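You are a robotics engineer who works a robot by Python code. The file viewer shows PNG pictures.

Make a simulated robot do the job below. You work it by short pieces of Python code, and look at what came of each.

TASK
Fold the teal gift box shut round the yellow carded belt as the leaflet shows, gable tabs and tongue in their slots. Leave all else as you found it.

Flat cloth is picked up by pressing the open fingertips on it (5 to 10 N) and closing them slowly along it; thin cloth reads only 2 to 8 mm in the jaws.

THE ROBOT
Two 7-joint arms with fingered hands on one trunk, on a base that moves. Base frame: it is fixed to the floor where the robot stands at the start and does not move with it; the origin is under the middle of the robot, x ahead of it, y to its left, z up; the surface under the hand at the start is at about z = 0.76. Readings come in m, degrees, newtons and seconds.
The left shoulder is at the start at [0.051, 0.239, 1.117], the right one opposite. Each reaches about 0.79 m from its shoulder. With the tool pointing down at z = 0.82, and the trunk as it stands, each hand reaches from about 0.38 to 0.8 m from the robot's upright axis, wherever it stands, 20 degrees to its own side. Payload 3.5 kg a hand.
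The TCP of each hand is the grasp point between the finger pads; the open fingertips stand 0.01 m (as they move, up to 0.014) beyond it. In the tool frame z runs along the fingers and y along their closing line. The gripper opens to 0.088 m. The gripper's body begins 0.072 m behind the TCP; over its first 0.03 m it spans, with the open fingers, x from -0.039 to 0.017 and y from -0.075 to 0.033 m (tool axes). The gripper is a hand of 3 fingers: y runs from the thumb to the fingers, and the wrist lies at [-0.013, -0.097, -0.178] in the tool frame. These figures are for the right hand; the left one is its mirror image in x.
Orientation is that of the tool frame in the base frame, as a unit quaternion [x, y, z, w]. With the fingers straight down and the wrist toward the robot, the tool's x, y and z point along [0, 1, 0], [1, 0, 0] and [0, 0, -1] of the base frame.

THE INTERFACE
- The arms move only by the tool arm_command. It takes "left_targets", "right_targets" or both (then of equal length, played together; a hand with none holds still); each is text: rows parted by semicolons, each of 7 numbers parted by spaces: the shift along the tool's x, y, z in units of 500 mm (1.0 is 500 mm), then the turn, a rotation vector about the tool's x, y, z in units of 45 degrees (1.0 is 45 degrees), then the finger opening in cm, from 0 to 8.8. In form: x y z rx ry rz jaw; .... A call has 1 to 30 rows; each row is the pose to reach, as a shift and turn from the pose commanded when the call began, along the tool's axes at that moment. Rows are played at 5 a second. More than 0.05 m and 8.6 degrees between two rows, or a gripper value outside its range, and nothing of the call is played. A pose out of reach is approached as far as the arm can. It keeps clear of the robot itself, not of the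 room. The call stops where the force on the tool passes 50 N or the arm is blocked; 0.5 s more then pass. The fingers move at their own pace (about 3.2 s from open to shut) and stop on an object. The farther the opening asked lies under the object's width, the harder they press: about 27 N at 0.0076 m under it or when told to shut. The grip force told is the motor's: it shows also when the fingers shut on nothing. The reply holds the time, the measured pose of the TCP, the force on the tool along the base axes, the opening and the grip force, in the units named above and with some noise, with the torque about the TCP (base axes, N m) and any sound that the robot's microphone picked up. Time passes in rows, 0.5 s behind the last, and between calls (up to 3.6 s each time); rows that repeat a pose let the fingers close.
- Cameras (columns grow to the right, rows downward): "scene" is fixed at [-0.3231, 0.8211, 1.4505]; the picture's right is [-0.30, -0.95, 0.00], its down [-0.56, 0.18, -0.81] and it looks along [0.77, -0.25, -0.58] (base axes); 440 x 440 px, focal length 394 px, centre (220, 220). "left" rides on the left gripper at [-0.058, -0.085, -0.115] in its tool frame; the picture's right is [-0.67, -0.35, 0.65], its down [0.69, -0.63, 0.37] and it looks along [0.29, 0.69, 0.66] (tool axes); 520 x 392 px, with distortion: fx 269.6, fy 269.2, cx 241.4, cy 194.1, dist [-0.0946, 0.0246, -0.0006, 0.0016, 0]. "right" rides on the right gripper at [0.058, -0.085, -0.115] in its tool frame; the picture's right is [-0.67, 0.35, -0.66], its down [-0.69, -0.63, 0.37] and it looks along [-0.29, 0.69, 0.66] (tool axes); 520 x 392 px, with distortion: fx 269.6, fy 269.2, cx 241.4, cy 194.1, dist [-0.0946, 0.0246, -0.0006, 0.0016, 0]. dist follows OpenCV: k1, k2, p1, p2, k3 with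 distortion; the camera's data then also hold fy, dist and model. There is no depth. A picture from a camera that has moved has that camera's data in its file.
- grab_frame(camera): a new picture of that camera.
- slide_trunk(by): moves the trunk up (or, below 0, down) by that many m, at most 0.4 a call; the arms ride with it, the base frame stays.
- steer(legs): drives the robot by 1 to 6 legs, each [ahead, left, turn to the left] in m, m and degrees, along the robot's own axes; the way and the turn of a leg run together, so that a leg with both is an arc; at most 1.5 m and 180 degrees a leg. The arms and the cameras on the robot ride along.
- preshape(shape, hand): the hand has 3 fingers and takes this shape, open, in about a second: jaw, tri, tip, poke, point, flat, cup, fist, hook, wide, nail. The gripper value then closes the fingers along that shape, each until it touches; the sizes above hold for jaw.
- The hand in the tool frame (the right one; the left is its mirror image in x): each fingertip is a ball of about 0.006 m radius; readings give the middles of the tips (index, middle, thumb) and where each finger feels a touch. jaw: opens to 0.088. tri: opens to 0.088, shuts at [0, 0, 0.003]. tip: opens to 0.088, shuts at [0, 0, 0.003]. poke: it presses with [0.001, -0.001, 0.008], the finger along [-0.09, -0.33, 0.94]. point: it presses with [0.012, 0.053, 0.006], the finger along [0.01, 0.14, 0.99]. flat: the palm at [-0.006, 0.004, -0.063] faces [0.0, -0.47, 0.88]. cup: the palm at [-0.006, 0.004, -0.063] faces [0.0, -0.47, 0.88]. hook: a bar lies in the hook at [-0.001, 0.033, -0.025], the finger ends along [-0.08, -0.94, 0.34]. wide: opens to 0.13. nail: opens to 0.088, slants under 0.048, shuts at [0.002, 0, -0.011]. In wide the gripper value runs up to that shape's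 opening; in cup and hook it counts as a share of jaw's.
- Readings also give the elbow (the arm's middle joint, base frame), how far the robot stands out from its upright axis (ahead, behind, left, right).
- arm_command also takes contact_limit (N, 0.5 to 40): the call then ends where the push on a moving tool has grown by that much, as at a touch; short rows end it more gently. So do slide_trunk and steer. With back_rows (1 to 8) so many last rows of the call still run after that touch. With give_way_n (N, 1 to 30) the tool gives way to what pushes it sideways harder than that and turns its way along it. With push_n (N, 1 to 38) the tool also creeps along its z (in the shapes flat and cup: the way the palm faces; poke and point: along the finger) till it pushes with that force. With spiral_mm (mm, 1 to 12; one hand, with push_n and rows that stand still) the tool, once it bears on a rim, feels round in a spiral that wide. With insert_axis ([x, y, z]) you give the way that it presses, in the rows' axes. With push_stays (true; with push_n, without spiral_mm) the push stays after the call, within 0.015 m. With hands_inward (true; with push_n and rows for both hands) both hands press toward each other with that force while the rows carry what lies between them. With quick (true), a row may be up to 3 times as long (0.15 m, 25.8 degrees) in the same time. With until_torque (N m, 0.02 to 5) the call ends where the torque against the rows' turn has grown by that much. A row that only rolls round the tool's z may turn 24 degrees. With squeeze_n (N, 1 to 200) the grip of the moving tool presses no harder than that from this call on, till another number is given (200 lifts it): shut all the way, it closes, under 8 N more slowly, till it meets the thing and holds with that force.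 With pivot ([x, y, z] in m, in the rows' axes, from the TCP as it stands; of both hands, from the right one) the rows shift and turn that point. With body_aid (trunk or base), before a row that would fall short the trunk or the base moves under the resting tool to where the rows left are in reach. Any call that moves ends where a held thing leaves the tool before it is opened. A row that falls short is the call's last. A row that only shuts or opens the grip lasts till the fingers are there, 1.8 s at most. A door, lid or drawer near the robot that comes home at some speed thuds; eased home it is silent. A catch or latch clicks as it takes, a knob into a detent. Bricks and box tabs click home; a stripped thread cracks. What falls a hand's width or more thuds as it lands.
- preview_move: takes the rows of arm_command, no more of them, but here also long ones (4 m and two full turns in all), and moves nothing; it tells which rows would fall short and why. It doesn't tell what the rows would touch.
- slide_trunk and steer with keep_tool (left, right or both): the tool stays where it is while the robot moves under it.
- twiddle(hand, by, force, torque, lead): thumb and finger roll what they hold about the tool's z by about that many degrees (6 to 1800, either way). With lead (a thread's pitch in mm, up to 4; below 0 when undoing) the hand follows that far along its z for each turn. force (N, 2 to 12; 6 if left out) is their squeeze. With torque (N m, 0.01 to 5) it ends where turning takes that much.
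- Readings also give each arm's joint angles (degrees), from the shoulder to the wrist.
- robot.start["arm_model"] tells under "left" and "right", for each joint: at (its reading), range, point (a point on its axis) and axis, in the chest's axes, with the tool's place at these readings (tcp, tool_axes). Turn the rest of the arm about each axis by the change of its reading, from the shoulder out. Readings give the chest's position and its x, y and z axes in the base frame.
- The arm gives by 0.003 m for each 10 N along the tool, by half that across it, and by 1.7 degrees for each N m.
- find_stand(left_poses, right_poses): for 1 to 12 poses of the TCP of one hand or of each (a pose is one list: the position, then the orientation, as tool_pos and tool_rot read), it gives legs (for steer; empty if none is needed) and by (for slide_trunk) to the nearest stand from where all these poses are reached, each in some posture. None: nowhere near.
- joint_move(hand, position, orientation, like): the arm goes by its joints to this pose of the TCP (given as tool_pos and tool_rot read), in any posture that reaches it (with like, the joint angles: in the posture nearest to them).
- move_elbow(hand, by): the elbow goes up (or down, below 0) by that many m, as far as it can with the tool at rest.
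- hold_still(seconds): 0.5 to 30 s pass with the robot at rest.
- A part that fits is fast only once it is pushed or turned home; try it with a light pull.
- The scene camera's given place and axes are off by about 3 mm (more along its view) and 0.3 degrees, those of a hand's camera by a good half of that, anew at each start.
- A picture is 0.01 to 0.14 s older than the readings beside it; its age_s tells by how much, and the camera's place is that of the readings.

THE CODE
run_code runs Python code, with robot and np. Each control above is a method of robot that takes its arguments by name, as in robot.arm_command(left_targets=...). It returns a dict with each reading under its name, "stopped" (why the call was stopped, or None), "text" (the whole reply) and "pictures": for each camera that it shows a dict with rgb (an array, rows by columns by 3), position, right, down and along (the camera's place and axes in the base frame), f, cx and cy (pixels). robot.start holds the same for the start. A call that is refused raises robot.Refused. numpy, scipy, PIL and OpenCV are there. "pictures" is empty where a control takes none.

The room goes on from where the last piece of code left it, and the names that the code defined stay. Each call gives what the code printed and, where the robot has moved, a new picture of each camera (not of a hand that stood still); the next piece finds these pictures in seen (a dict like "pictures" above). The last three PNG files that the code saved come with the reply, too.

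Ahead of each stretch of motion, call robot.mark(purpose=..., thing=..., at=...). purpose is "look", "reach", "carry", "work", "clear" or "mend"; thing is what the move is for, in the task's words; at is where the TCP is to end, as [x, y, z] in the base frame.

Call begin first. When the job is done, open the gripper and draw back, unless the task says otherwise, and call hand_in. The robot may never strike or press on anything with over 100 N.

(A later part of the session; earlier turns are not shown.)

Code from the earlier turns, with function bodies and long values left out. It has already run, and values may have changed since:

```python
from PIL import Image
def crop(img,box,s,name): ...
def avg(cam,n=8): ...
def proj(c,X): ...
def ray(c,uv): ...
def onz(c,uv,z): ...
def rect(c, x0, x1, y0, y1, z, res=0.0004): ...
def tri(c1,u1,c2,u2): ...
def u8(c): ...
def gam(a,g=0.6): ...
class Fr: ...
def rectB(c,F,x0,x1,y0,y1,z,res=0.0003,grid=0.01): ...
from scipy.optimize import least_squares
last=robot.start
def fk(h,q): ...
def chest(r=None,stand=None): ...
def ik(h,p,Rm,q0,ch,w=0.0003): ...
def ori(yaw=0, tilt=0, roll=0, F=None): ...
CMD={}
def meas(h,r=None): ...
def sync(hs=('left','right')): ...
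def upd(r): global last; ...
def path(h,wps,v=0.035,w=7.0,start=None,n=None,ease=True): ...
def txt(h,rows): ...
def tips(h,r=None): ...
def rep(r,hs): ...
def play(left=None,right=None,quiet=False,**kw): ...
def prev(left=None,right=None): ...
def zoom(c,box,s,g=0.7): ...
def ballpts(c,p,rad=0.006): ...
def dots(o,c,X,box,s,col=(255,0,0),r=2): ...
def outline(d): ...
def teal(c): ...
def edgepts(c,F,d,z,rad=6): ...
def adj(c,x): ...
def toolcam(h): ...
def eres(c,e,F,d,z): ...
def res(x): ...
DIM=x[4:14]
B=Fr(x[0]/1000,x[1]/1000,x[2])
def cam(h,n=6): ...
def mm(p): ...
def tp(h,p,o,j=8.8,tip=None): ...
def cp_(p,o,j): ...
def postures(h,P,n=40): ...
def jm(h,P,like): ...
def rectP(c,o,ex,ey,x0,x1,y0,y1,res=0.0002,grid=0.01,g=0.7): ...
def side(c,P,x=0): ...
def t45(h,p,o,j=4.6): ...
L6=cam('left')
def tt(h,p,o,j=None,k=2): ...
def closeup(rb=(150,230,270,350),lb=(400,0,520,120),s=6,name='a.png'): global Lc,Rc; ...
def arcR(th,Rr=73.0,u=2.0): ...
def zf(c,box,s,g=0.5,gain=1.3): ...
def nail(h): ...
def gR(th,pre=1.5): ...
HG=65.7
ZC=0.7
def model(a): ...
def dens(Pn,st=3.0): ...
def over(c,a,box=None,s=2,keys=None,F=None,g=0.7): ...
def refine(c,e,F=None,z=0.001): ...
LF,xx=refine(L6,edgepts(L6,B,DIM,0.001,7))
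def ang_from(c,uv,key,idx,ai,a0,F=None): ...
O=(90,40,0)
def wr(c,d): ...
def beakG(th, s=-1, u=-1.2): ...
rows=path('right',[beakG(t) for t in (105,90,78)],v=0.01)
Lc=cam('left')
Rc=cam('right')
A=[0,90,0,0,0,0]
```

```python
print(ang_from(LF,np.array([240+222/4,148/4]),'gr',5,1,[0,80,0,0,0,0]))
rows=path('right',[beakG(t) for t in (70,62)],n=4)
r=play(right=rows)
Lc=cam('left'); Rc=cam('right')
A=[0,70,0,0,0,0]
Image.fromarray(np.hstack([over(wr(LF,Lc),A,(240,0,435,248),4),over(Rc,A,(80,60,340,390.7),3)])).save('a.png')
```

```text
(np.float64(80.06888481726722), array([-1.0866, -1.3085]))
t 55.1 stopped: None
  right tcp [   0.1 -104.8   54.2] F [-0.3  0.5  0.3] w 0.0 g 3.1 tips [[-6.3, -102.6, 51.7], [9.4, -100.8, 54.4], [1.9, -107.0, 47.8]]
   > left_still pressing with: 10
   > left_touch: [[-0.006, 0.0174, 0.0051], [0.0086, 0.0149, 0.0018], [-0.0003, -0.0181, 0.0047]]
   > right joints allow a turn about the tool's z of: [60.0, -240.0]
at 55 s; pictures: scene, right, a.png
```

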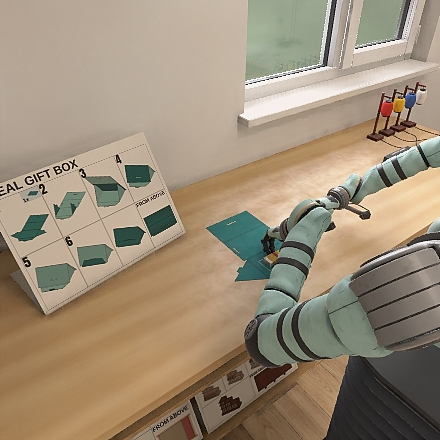

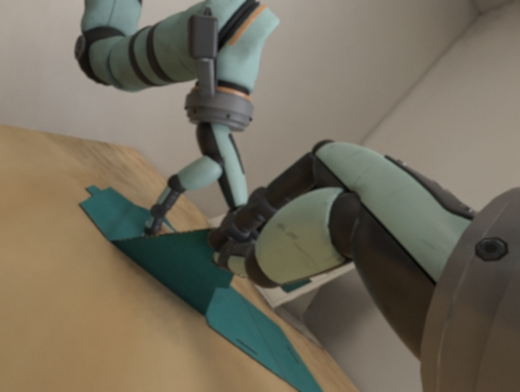

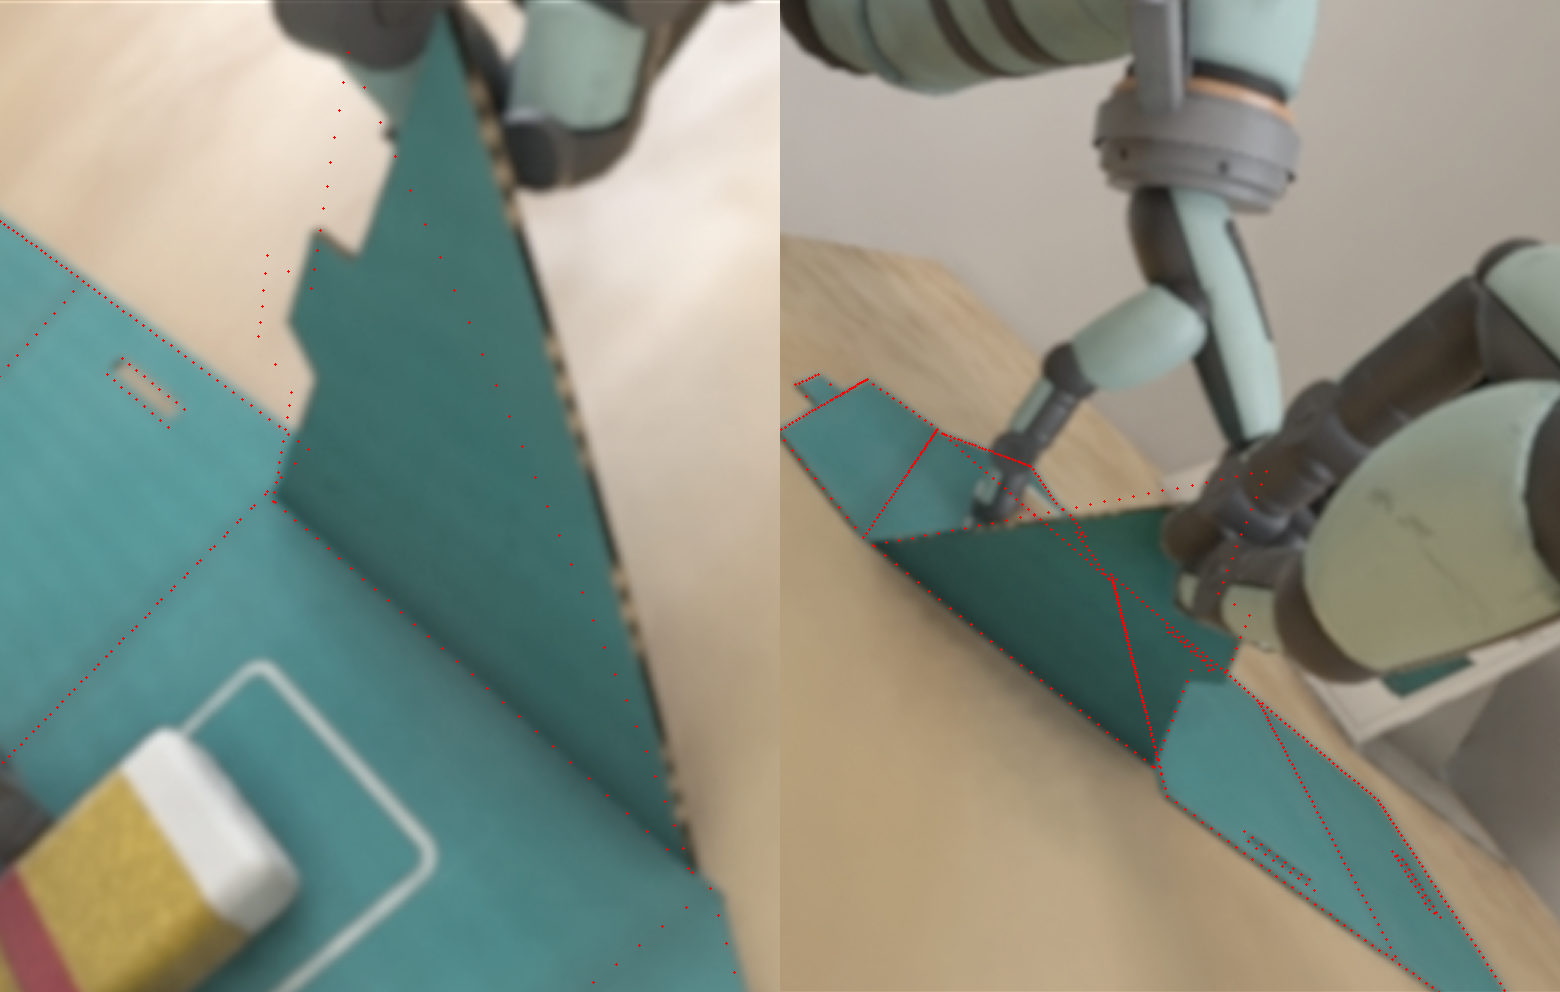

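```python
print(ang_from(LF,np.array([240+316/4,231/4]),'gr',3,1,[0,60,0,0,0,0]))
rows=path('right',[cp_((-1.2,-128,50),(90,46,0),0)],n=4)
r=play(right=rows)
Lc=cam('left'); Rc=cam('right')
A=[0,55,0,0,0,0]
Image.fromarray(np.hstack([over(wr(LF,Lc),A,(240,0,435,248),4),over(Rc,A,(80,60,340,390.7),3)])).save('a.png')
```

```text
(np.float64(62.212424310716806), array([-0.0421, -0.0991]))
t 56.5 stopped: None
  right tcp [   0.4 -126.4   48.4] F [0.2 0.3 0.7] w 0.0 g 2.9 tips [[-6.0, -124.3, 45.8], [9.7, -122.4, 48.4], [2.1, -128.9, 42.1]]
   > left_still pressing with: 10
   > left_touch: [[-0.0061, 0.0174, 0.0055], [0.0092, 0.0154, 0.0025], [-0.0013, -0.0181, 0.0055]]
   > right joints allow a turn about the tool's z of: [60.0, -240.0]
at 57 s; pictures: scene, right, a.png
```

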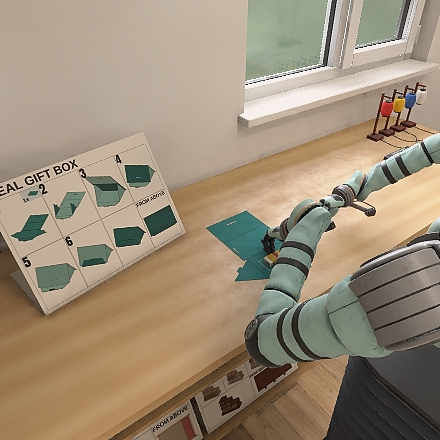

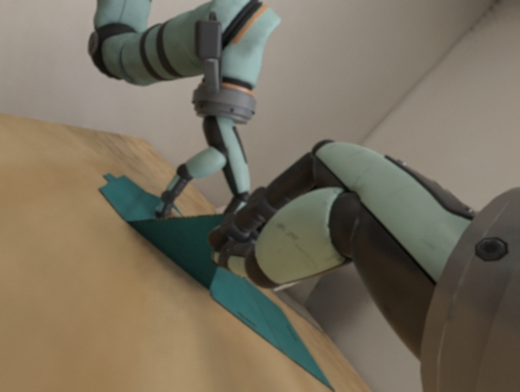

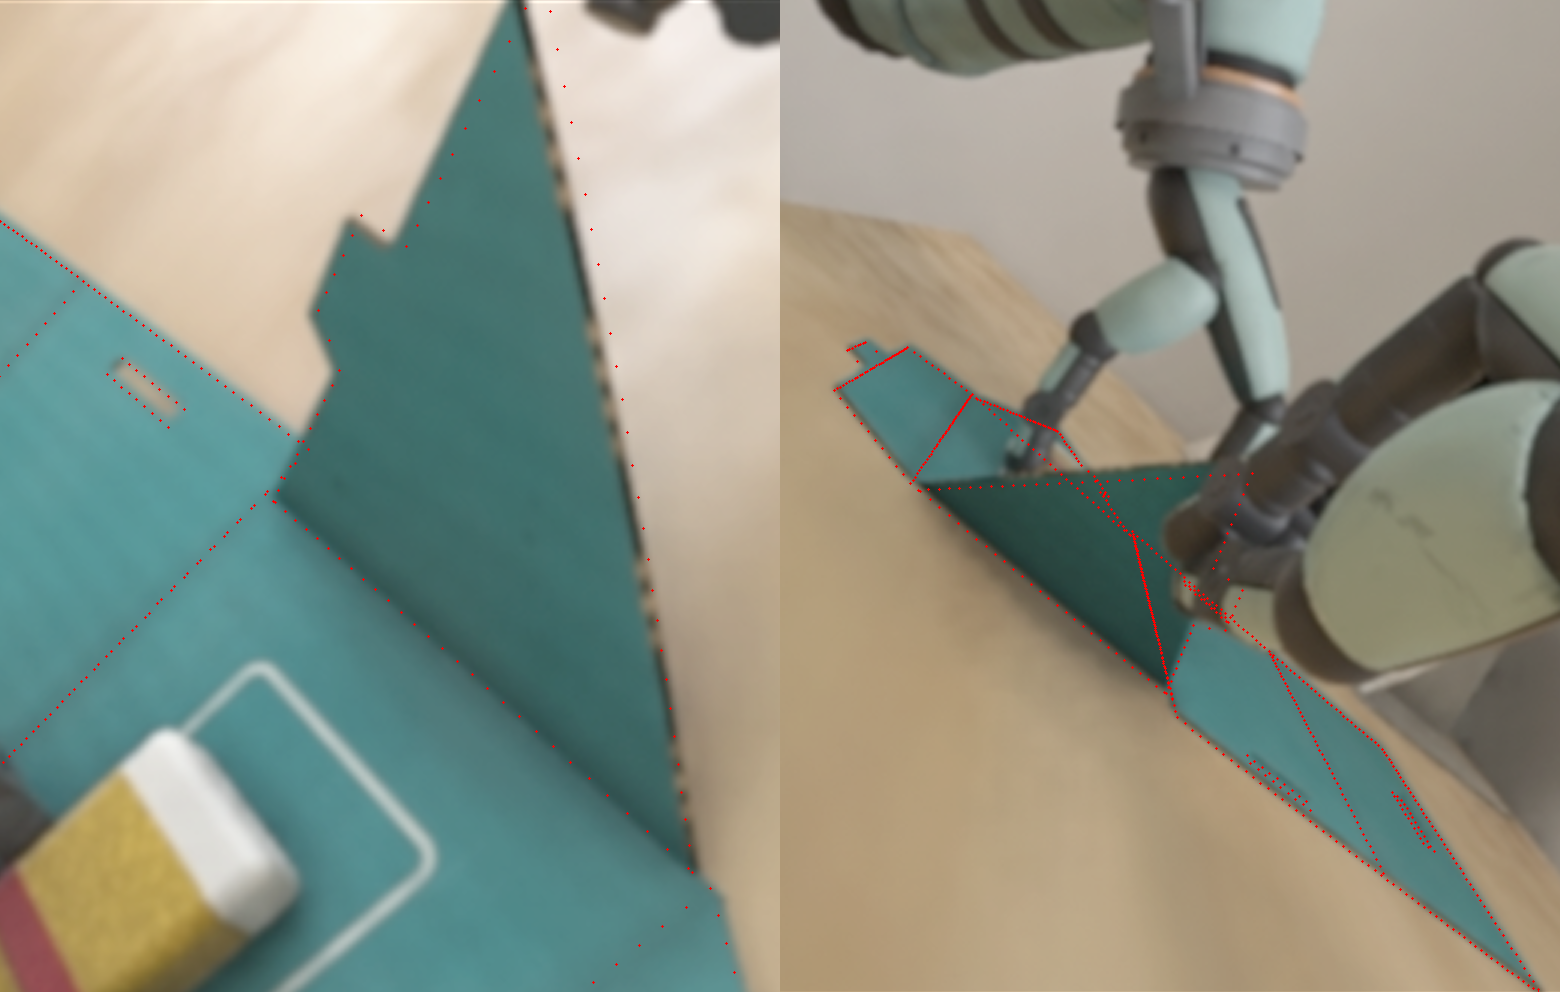

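```python
print(ang_from(LF,np.array([240+350/4,216/4]),'gr',3,1,[0,60,0,0,0,0]))
def beak2(th,s=-1,u=-1.2):
    t=np.radians(th); rr=np.interp(th,[50,90,120,160],[62,58,54,42]); off=np.interp(th,[50,120,160],[9.5,9.5,12.4])
    return cp_((u,s*(HG+rr*np.cos(t)+off*np.sin(t)),ZC+rr*np.sin(t)-off*np.cos(t)),(-90*s,np.interp(th,[50,90,130,160],[48,50,48,44]),0),0)
rows=path('right',[beak2(t) for t in (58,75,90,105,120,135,148)],v=0.012)
robot.mark(purpose='work',thing='right gable of the teal gift box',at=beak2(161)[0].tolist())
r=play(right=rows,quiet=True)
rows=path('right',[beak2(t) for t in (155,161)],n=4)
r=play(right=rows+[rows[-1]]*10,contact_limit=4)
Lc=cam('left'); Rc=cam('right')
A=[0,161,0,0,0,0]
Image.fromarray(np.hstack([over(wr(LF,Lc),A,(200,60,460,390),3),over(Rc,A,(80,60,340,390),3)])).save('b.png')
rows=path('right',[beak2(t) for t in (140,120,100,85,70)],v=0.012)
robot.mark(purpose='clear',thing='right gable of the teal gift box',at=rows[-1][0].tolist())
r=play(right=rows)
Lc=cam('left'); Rc=cam('right')
A=[0,85,0,0,0,0]
Image.fromarray(np.hstack([over(wr(LF,Lc),A,(240,0,435,248),4),over(Rc,A,(80,60,340,390.7),3)])).save('a.png')
```

```text
(np.float64(56.67244574268025), array([0.1414, 0.4556]))
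t 62.5 stopped: None
  right tcp [ -0.4 -30.2  24.7] F [ 1.  -0.4  0.2] w 0.0 g 2.9 tips [[-6.3, -29.5, 22.2], [8.0, -24.6, 23.9], [2.0, -30.3, 23.9]]
   > left_mean force: [-1.01, 1.09, 10.03]
   > left_still pressing with: 10
   > left_touch: [[-0.0061, 0.0171, 0.0058], [0.0087, 0.0149, 0.0018], [-0.0009, -0.0167, 0.0035]]
   > right_mean force: [0.31, -0.79, 1.27]
   > right joints allow a turn about the tool's z of: [170.0, -230.0]
t 64.8 stopped: None
  right tcp [ -1.1 -94.6  51.4] F [-0.6 -0.3 -0.6] w 0.0 g 3.0 tips [[-6.8, -95.4, 49.0], [8.9, -88.2, 53.2], [1.3, -95.1, 51.2]]
   > left_still pressing with: 10
   > left_touch: [[-0.0058, 0.0169, 0.0057], [0.0079, 0.0147, 0.0017], [-0.0013, -0.0175, 0.0033]]
   > right joints allow a turn about the tool's z of: [60.0, -240.0]
at 65 s; pictures: scene, right, b.png, a.png
```

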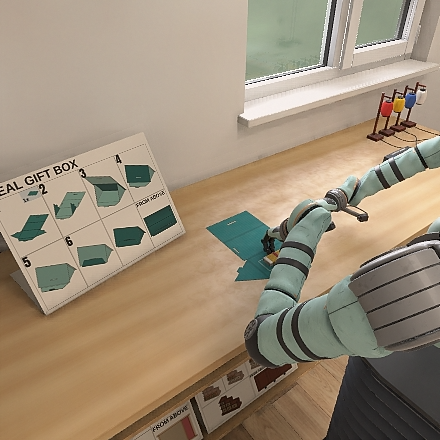

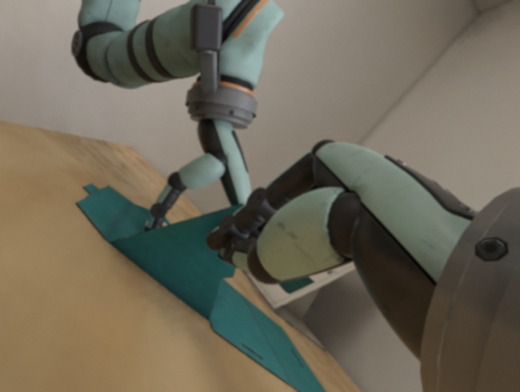

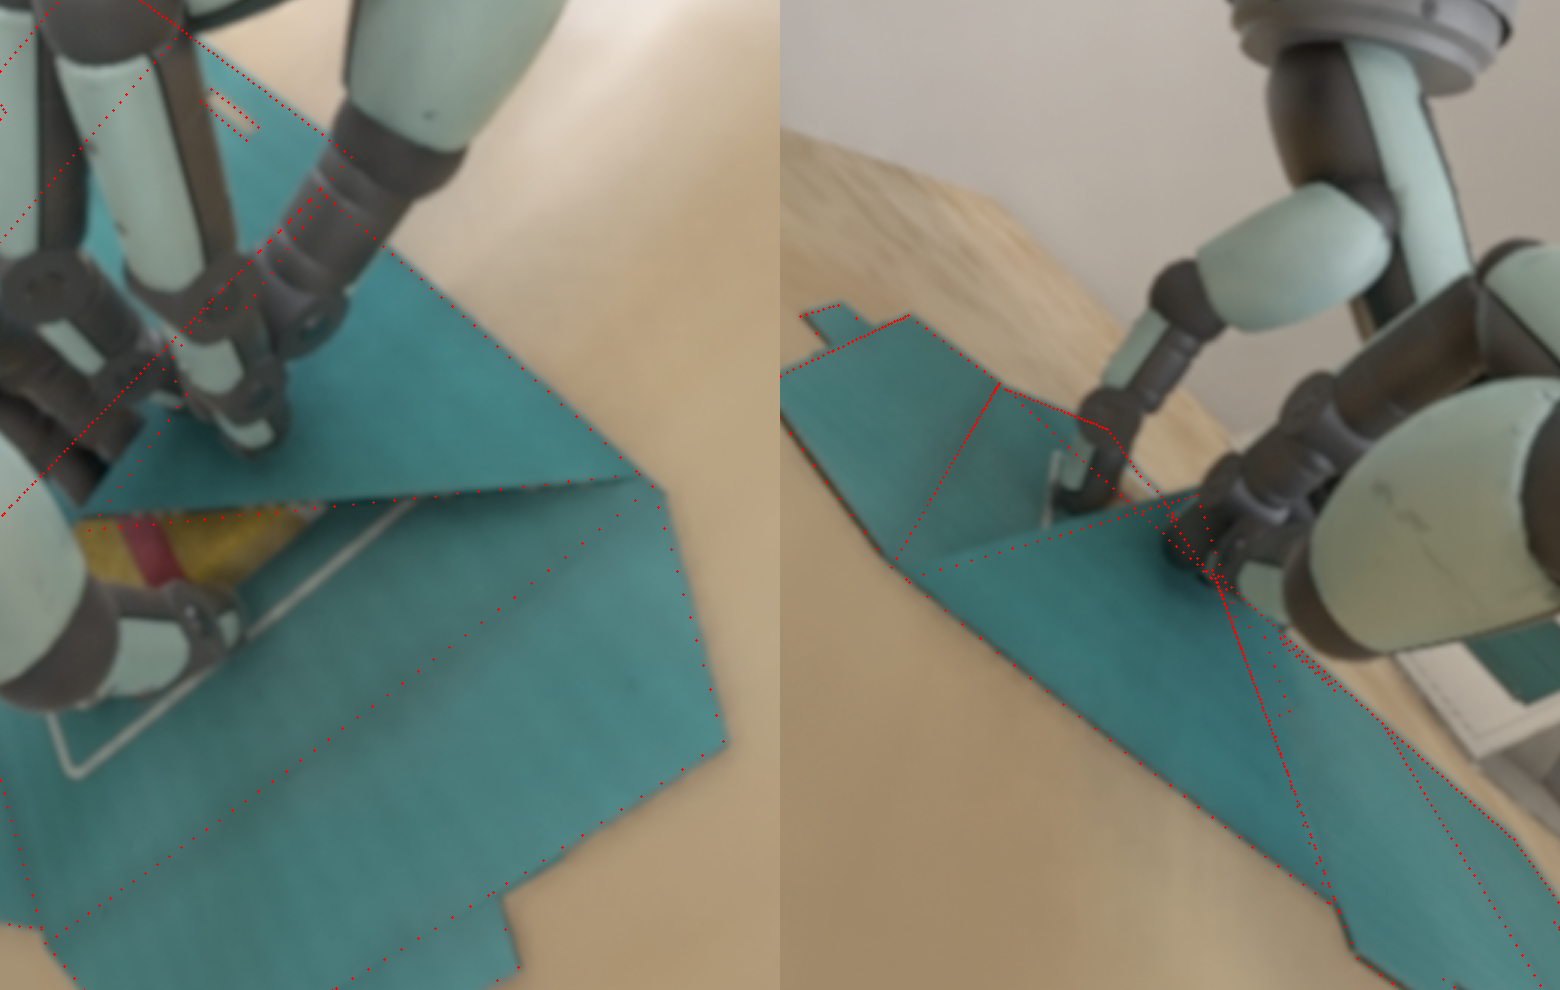

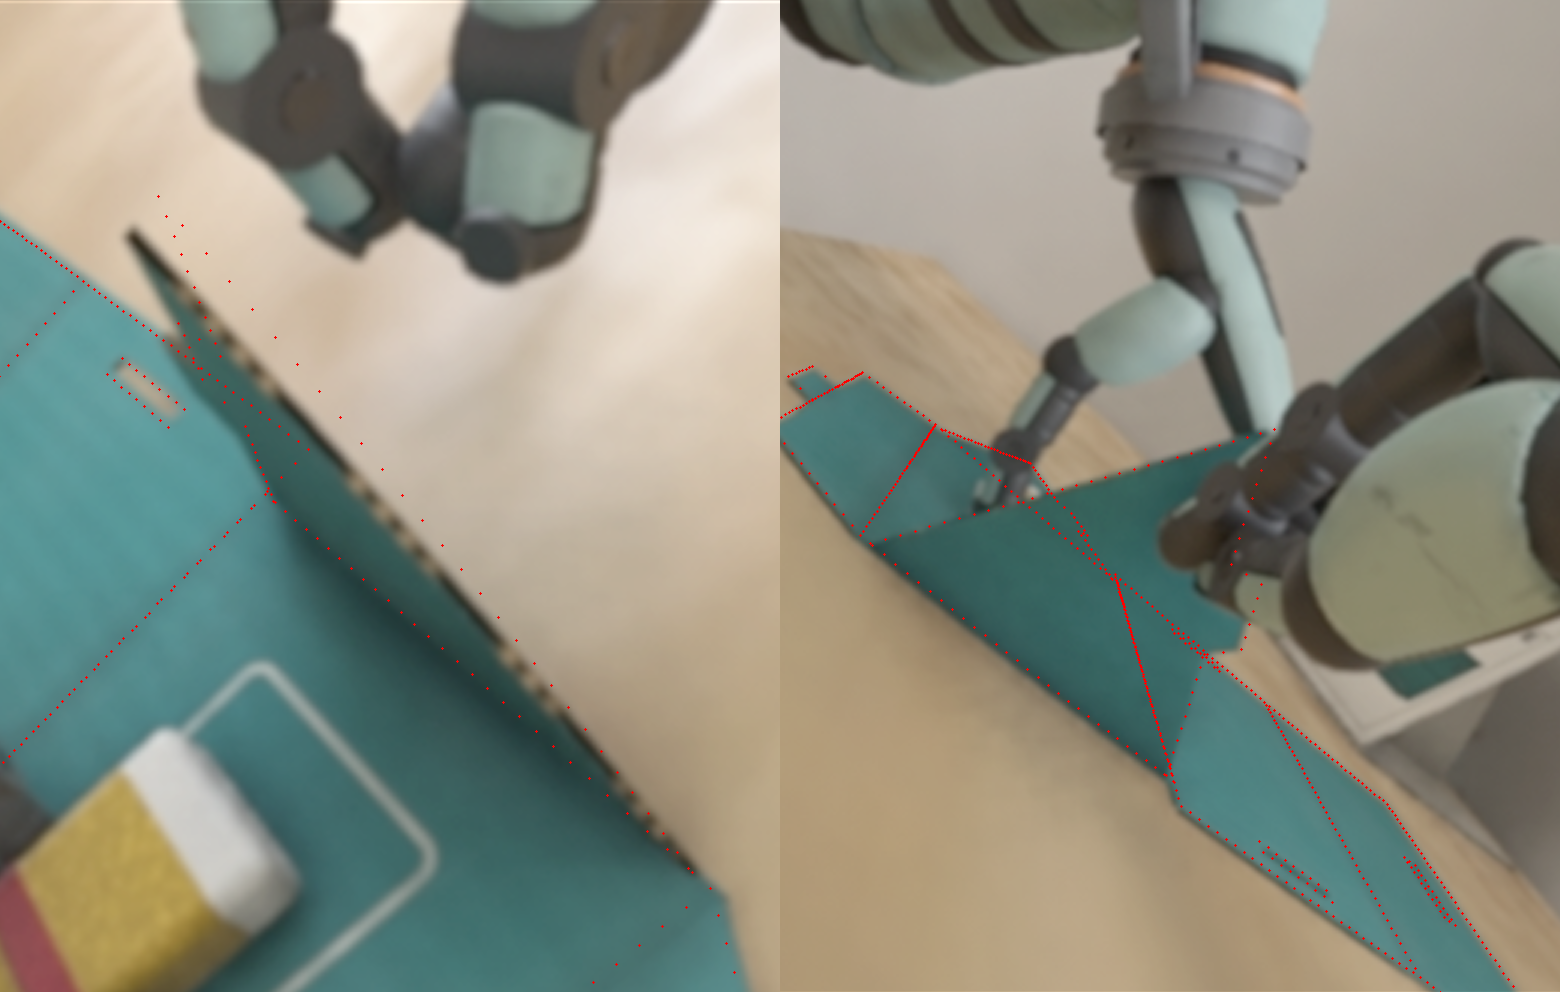

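```python
print(ang_from(LF,np.array([240+129/4,230/4]),'gr',5,1,[0,85,0,0,0,0]))
rows=path('right',[beak2(t) for t in (90,105,120,135,148)],v=0.012)
robot.mark(purpose='work',thing='right gable of the teal gift box',at=beak2(163)[0].tolist())
r=play(right=rows,quiet=True)
rows=path('right',[beak2(t) for t in (156,163)],n=4)
r=play(right=rows+[rows[-1]]*8,contact_limit=4)
Lc=cam('left'); Rc=cam('right')
A=[0,161,0,0,0,0]
Image.fromarray(np.hstack([over(wr(LF,Lc),A,(200,150,395,398),4),over(Rc,A,(80,60,340,390.7),3)])).save('b.png')
rows=path('right',[beak2(t) for t in (140,120,100,85,75)],v=0.012)
robot.mark(purpose='clear',thing='right gable of the teal gift box',at=rows[-1][0].tolist())
r=play(right=rows)
Lc=cam('left'); Rc=cam('right')
A=[0,90,0,0,0,0]
Image.fromarray(np.hstack([over(wr(LF,Lc),A,(240,0,435,248),4),over(Rc,A,(80,60,340,390.7),3)])).save('a.png')
```

```text
(np.float64(87.75756961242165), array([-0.5218, -0.492 ]))
t 68.7 stopped: stopped in row 5 (right hand): the force on the tool changed by as much as was asked; the commanded pose now lies on the row's line, as far along as the tool got
  right tcp [  0.4 -30.3  25.8] F [ 0.6 -0.5  1.7] w 0.0 g 10.2 tips [[-6.2, -30.1, 23.2], [9.5, -24.1, 26.2], [1.8, -29.6, 26.0]]
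   > left_still pressing with: 10
   > left_touch: [[-0.0063, 0.0177, 0.0064], [0.0107, 0.0151, 0.0017], [-0.0008, -0.0168, 0.0042]]
   > right joints allow a turn about the tool's z of: [170.0, -230.0]
   > stopped in row 5 (right hand): the force on the tool changed by as much as was asked; the commanded pose now lies on the row's line, as far along as the tool got
t 71.2 stopped: None
  right tcp [ -3.1 -89.5  54.7] F [ 0.  -0.5 -0.2] w 0.0 g 3.2 tips [[-10.4, -87.7, 52.0], [6.6, -81.1, 55.4], [0.1, -89.6, 54.7]]
   > left_still pressing with: 10
   > left_touch: [[-0.0066, 0.0163, 0.0062], [0.0103, 0.0143, 0.0017], [-0.001, -0.0173, 0.0033]]
   > right joints allow a turn about the tool's z of: [60.0, -240.0]
at 71 s; pictures: scene, right, b.png, a.png
```

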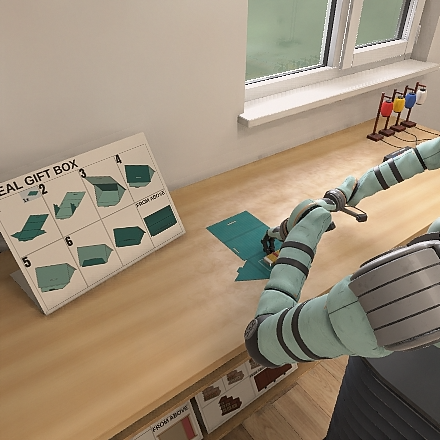

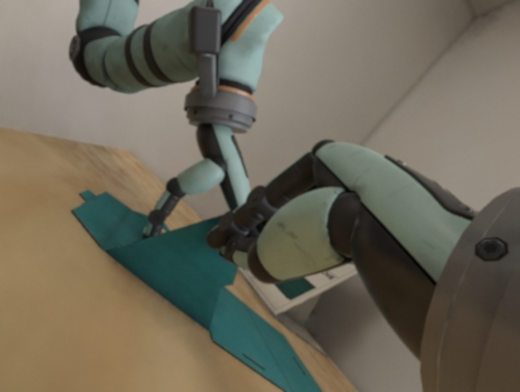

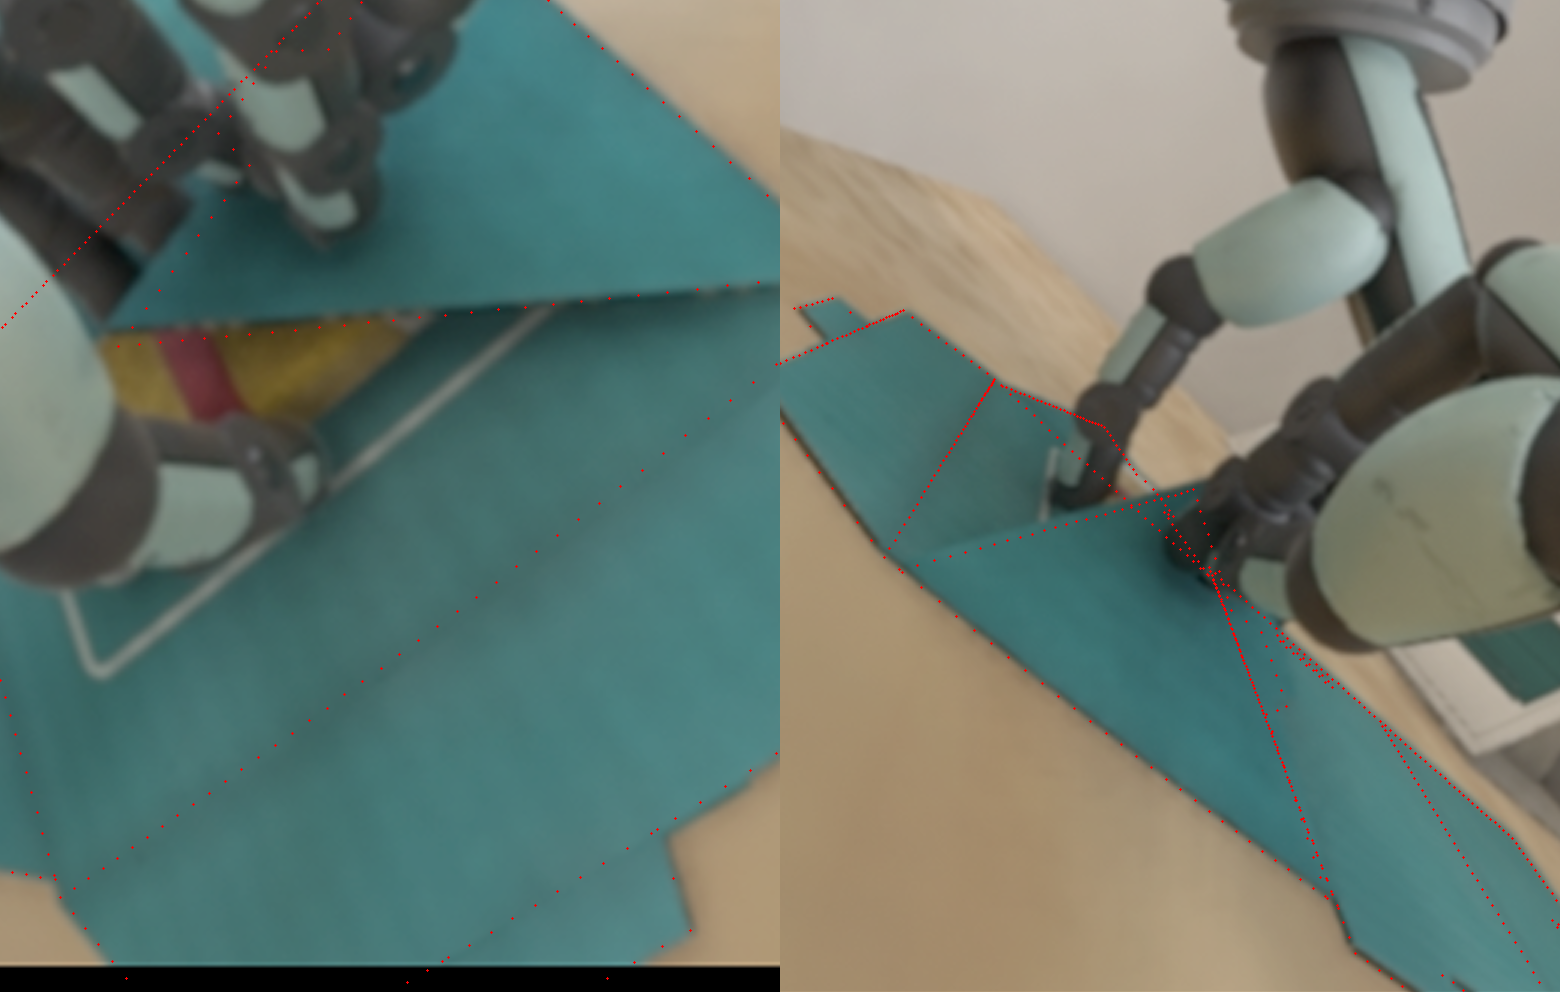

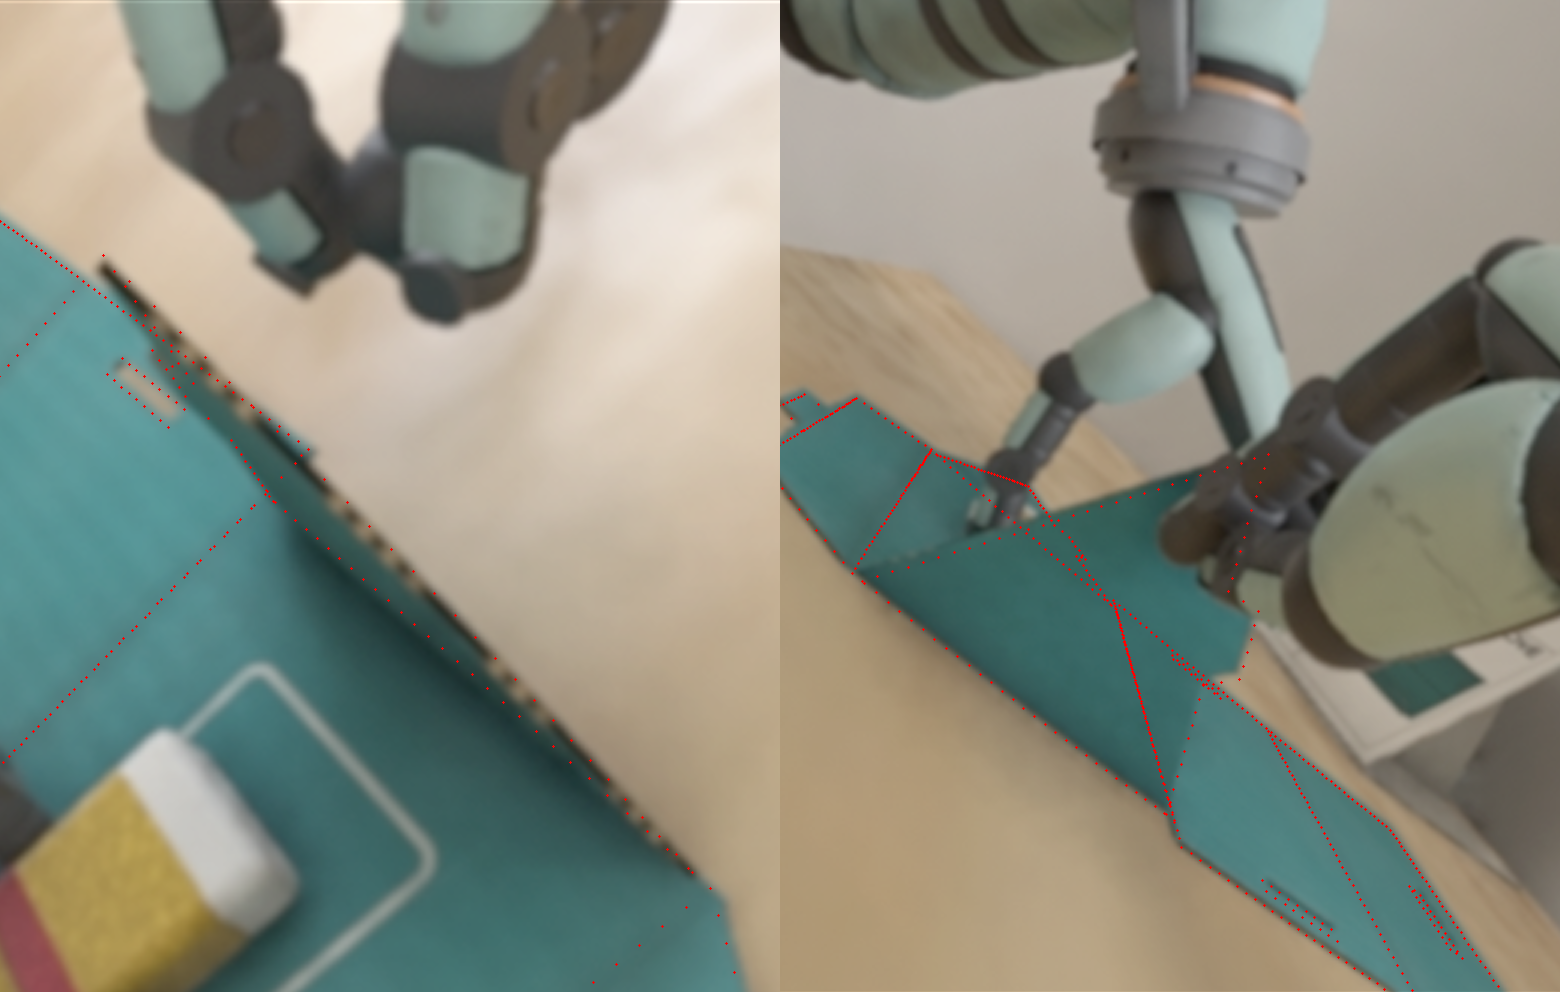

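```python
print(ang_from(LF,np.array([240+101/4,262/4]),'gr',5,1,[0,85,0,0,0,0]))
sync(['left']); pl=B.l(CMD['left'][0])*1000; print(pl)
robot.mark(purpose='carry',thing='yellow carded belt',at=mm((0,-13,12)).tolist())
r=play(left=path('left',[cp_((0,1,17),(0,0,0),1.8),cp_((0,-12,17),(0,0,0),1.8),cp_((0,-13,12.2),(0,0,0),1.8)],n=7))
rowsL=[cp_((0,-13,12.5),(0,0,0),4.6)]*3
rowsL+=path('left',[cp_((0,-5,50),(-3,2,0),4.6),t45('left',(5,90,70),(-50,22,0)),t45('left',(14,138,35),(-88,35,0)),t45('left',(14,140,16),(-90,35,0))],v=0.025,w=6,start=rowsL[-1])
rowsR=[(*CMD['right'],0)]*3+path('right',[cp_((0,-105,85),(80,43,0),1.5),cp_((0,-80,125),(45,22,0),4.6),cp_((0,-25,100),(8,4,0),4.6),cp_((0,-15,60),(0,0,0),4.6),cp_((0,-15,28),(0,0,0),4.6)],v=0.025,w=6)
print(len(rowsL),len(rowsR))
prev(left=rowsL,right=rowsR)
```

```text
(np.float64(90.40196456104852), array([-0.6762, -0.5872]))
[-0.1361  2.1019 11.4   ]
t 72.9 stopped: None
  left tcp [  0.7 -11.6  10.5] F [0.9 2.1 7.9] w 0.0294 g 7.4 tips [[18.5, -15.9, 8.4], [20.2, -1.7, 8.9], [-19.4, -10.9, 8.0]]
   > left_touch: [[-0.006, 0.0181, 0.007], [0.0097, 0.0154, 0.0022], [0.0001, -0.016, 0.0016]]
   > left joints allow a turn about the tool's z of: [180.0, -40.0]
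23 24
every row is in reach
left fingertips at the last pose, as now bent (base frame): [[0.353, 0.543, 0.798], [0.366, 0.547, 0.799], [0.347, 0.575, 0.776]]
right fingertips at the last pose, as now bent (base frame): [[0.377, 0.436, 0.785], [0.388, 0.422, 0.783], [0.381, 0.427, 0.787]]
at 73 s; pictures: scene, left
```

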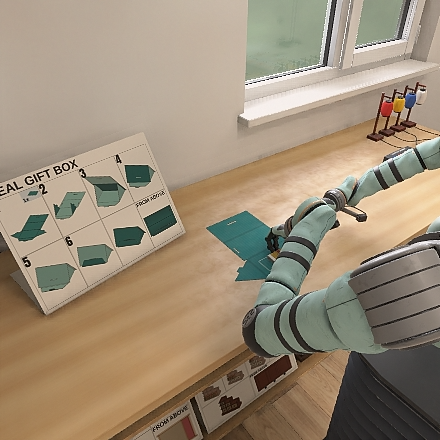

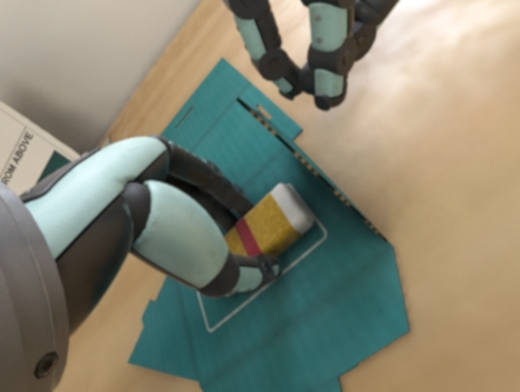

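```python
def sync(hs=('left','right')):
    for h in hs:
        p,Q=meas(h); F=np.array(last[h+'_wrist_force'],float)
        if np.linalg.norm(F)>3: p=p-Q@((Q.T@F)*[0.00015,0.00015,0.0003])
        CMD[h]=(p,Q)
def spheres(h,P):
    p,Q,j=P; w=j*5+6; k=np.clip(j/8.8,0,1)
    def seg(a,b,r0,r1,n=4): return [(*(np.array(a)+(np.array(b)-a)*t),r0+(r1-r0)*t) for t in np.linspace(0,1,n)]
    ip=np.interp(j,[0,4.5,8.8],[-15,-33,-45]); mc=np.interp(j,[0,4.5,8.8],[-27,-35,-34])
    S=seg((0,-w,2),(0,ip,-12),6.5,7.5,3)+seg((0,ip,-12),(2,mc,-42),7.5,8.5,5)+seg((2,mc,-42),(3,-25,-72),10,16)
    dp=np.interp(j,[0,4.5,8.8],[14,37,50]); pp=np.interp(j,[0,4.5,8.8],[26,44,48])
    for x0,x1 in ((5,12),(-9,-14)):
        S+=seg((x0,w,3),(x0*1.2,dp,-8),6.5,7,3)+seg((x0*1.2,dp,-8),((x0+x1)/2,pp,-28),7,8)+seg(((x0+x1)/2,pp,-28),(x1,27,-65),8,9,5)
        S+=seg((x1,27,-67),(x1*0.8-6,-40,-103),11,16,6)
    S+=seg((-13,-58,-126),(-13,-97,-178),42,55,3)+[(58,-90,-122,24)]+seg((25,-65,-130),(58,-90,-125),12,12)
    S=np.array(S)/1000
    if h=='left': S[:,0]*=-1
    return p+S[:,:3]@Q.T,S[:,3]
def hh(PL_,PR_):
    a,ra=spheres('left',PL_); b,rb=spheres('right',PR_)
    D=np.linalg.norm(a[:,None]-b[None],axis=2)-ra[:,None]-rb[None]; i=np.unravel_index(D.argmin(),D.shape); return round(D.min()*1000),tuple(map(int,i))
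def cloud(a,keys):
    M=model(a); o={}
    for k in keys:
        Pn=M[k]; c=Pn[:-1].mean(0) if k not in('gl','gr') else Pn[[0,5,6]].mean(0); e=dens(np.vstack([Pn,Pn[:1]]),2.5)
        o[k]=B.w(np.concatenate([c+(e-c)*t for t in np.linspace(0.03,1,22)])/1000)
    return o
def hb(h,P,a,keys=('gl','gr','bk','ld','fl','tg')):
    s,rs=spheres(h,P); o={}
    for k,X in cloud(a,keys).items():
        D=np.linalg.norm(s[:,None]-X[None],axis=2).min(1)-rs; o[k]=(round(D.min()*1000),int(D.argmin()))
    D=s[:,2]-rs-0.76; o['tab']=(round(D.min()*1000),int(D.argmin())); return o
sync()
rowsL=[cp_((0.5,-12,12),(0,0,0),4.6)]*3
rowsL+=path('left',[cp_((0,-8,50),(-3,2,0),4.6),t45('left',(5,90,70),(-50,22,0)),t45('left',(14,138,35),(-88,35,0)),t45('left',(14,140,18),(-90,35,0))],v=0.025,w=6,start=rowsL[-1])
rowsR=[(*CMD['right'],0)]*3+path('right',[cp_((0,-105,85),(80,43,0),1.5),cp_((0,-80,125),(45,22,0),4.6),cp_((0,-25,100),(8,4,0),4.6),cp_((0,-15,60),(0,0,0),4.6),cp_((0,-15,28),(0,0,0),4.6)],v=0.025,w=6)
for a,b in zip(rowsL+[rowsL[-1]]*3,rowsR): print(hh(a,b),hb('right',b,[0,90,0,0,0,0],['gr']),hb('left',a,[0,90,0,0,0,0],['gr']))
```

```text
(47, (25, 32)) {'gr': (11, 30), 'tab': (42, 50)} {'gr': (35, 25), 'tab': (3, 12)}
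(47, (25, 32)) {'gr': (11, 30), 'tab': (42, 50)} {'gr': (35, 25), 'tab': (3, 12)}
(47, (25, 32)) {'gr': (11, 30), 'tab': (42, 50)} {'gr': (35, 25), 'tab': (3, 12)}
(51, (24, 32)) {'gr': (14, 12), 'tab': (50, 0)} {'gr': (40, 25), 'tab': (17, 30)}
(60, (24, 32)) {'gr': (22, 12), 'tab': (62, 0)} {'gr': (44, 13), 'tab': (39, 0)}
(62, (24, 32)) {'gr': (26, 12), 'tab': (71, 0)} {'gr': (47, 12), 'tab': (46, 0)}
(62, (24, 14)) {'gr': (30, 12), 'tab': (78, 0)} {'gr': (52, 12), 'tab': (51, 0)}
(64, (24, 14)) {'gr': (35, 12), 'tab': (85, 0)} {'gr': (59, 12), 'tab': (55, 0)}
(66, (24, 14)) {'gr': (40, 12), 'tab': (92, 0)} {'gr': (68, 12), 'tab': (58, 0)}
(70, (21, 14)) {'gr': (45, 12), 'tab': (98, 0)} {'gr': (77, 12), 'tab': (61, 0)}
(73, (20, 14)) {'gr': (47, 0), 'tab': (102, 0)} {'gr': (87, 12), 'tab': (62, 0)}
(74, (18, 14)) {'gr': (47, 0), 'tab': (105, 0)} {'gr': (95, 13), 'tab': (63, 0)}
(75, (18, 14)) {'gr': (45, 0), 'tab': (106, 0)} {'gr': (103, 14), 'tab': (63, 0)}
(76, (18, 14)) {'gr': (42, 0), 'tab': (106, 0)} {'gr': (109, 14), 'tab': (63, 0)}
(76, (18, 14)) {'gr': (39, 0), 'tab': (106, 0)} {'gr': (115, 14), 'tab': (62, 0)}
(77, (18, 14)) {'gr': (37, 0), 'tab': (105, 0)} {'gr': (120, 14), 'tab': (60, 0)}
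(78, (18, 16)) {'gr': (36, 0), 'tab': (102, 0)} {'gr': (126, 14), 'tab': (56, 0)}
(80, (18, 17)) {'gr': (37, 0), 'tab': (99, 0)} {'gr': (132, 14), 'tab': (52, 0)}
(84, (18, 17)) {'gr': (40, 0), 'tab': (95, 0)} {'gr': (137, 14), 'tab': (46, 0)}
(86, (14, 12)) {'gr': (44, 0), 'tab': (90, 0)} {'gr': (143, 14), 'tab': (39, 0)}
(85, (32, 16)) {'gr': (42, 30), 'tab': (71, 0)} {'gr': (147, 14), 'tab': (31, 0)}
(85, (32, 20)) {'gr': (35, 30), 'tab': (45, 12)} {'gr': (150, 14), 'tab': (20, 0)}
(84, (35, 24)) {'gr': (34, 32), 'tab': (27, 12)} {'gr': (151, 14), 'tab': (11, 0)}
(82, (34, 24)) {'gr': (33, 32), 'tab': (19, 12)} {'gr': (151, 14), 'tab': (11, 0)}
at 73 s; pictures: none, as the robot has not moved
```

```python
robot.mark(purpose='reach',thing='left gable of the teal gift box',at=rowsL[-1][0].tolist())
r=play(left=rowsL,right=rowsR)
for h in ('left','right'): print(r[h+'_fingertips'],r[h+'_joint angles'],B.l(r[h+'_elbow']))
def both(A,name='a.png',F=None):
    global Lc,Rc
    Lc=cam('left'); Rc=cam('right')
    Image.fromarray(over(Lc,A,None,2.6,F=F)).save('l.png'); Image.fromarray(over(Rc,A,None,2.6,F=F)).save('r.png')
both([0,90,0,0,0,0])
```

```text
t 78.9 stopped: None
  left tcp [ 14.7 118.1  35.5] F [-0.9 -0.2  0.3] w 0.0444 g 0.1 tips [[9.0, 93.3, 50.3], [24.0, 92.8, 48.6], [14.7, 140.8, 17.6]]
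  right tcp [ -1.1 -17.2  27.7] F [ 0.6 -0.6 -0.6] w 0.0441 g 0.1 tips [[27.9, -12.7, 23.4], [28.0, -27.5, 23.7], [-30.7, -17.3, 24.6]]
   > left joints allow a turn about the tool's z of: [180.0, -50.0]
   > right joints allow a turn about the tool's z of: [40.0, -310.0]
[[-0.0057, 0.0288, 0.0023], [0.0093, 0.0282, 0.0039], [0.0001, -0.0289, 0.0015]] [43.4, 43.6, -37.2, 74.3, 149.2, -75.8, -67.9] [-0.2429  0.3969  0.1774]
[[0.0046, 0.029, 0.0042], [-0.0102, 0.0291, 0.004], [-0.0001, -0.0296, 0.0032]] [65.8, 28.8, -69.5, 104.2, 58.3, -107.5, 119.6] [-0.1477 -0.3117  0.2107]
at 79 s; pictures: scene, right, left, l.png, r.png
```

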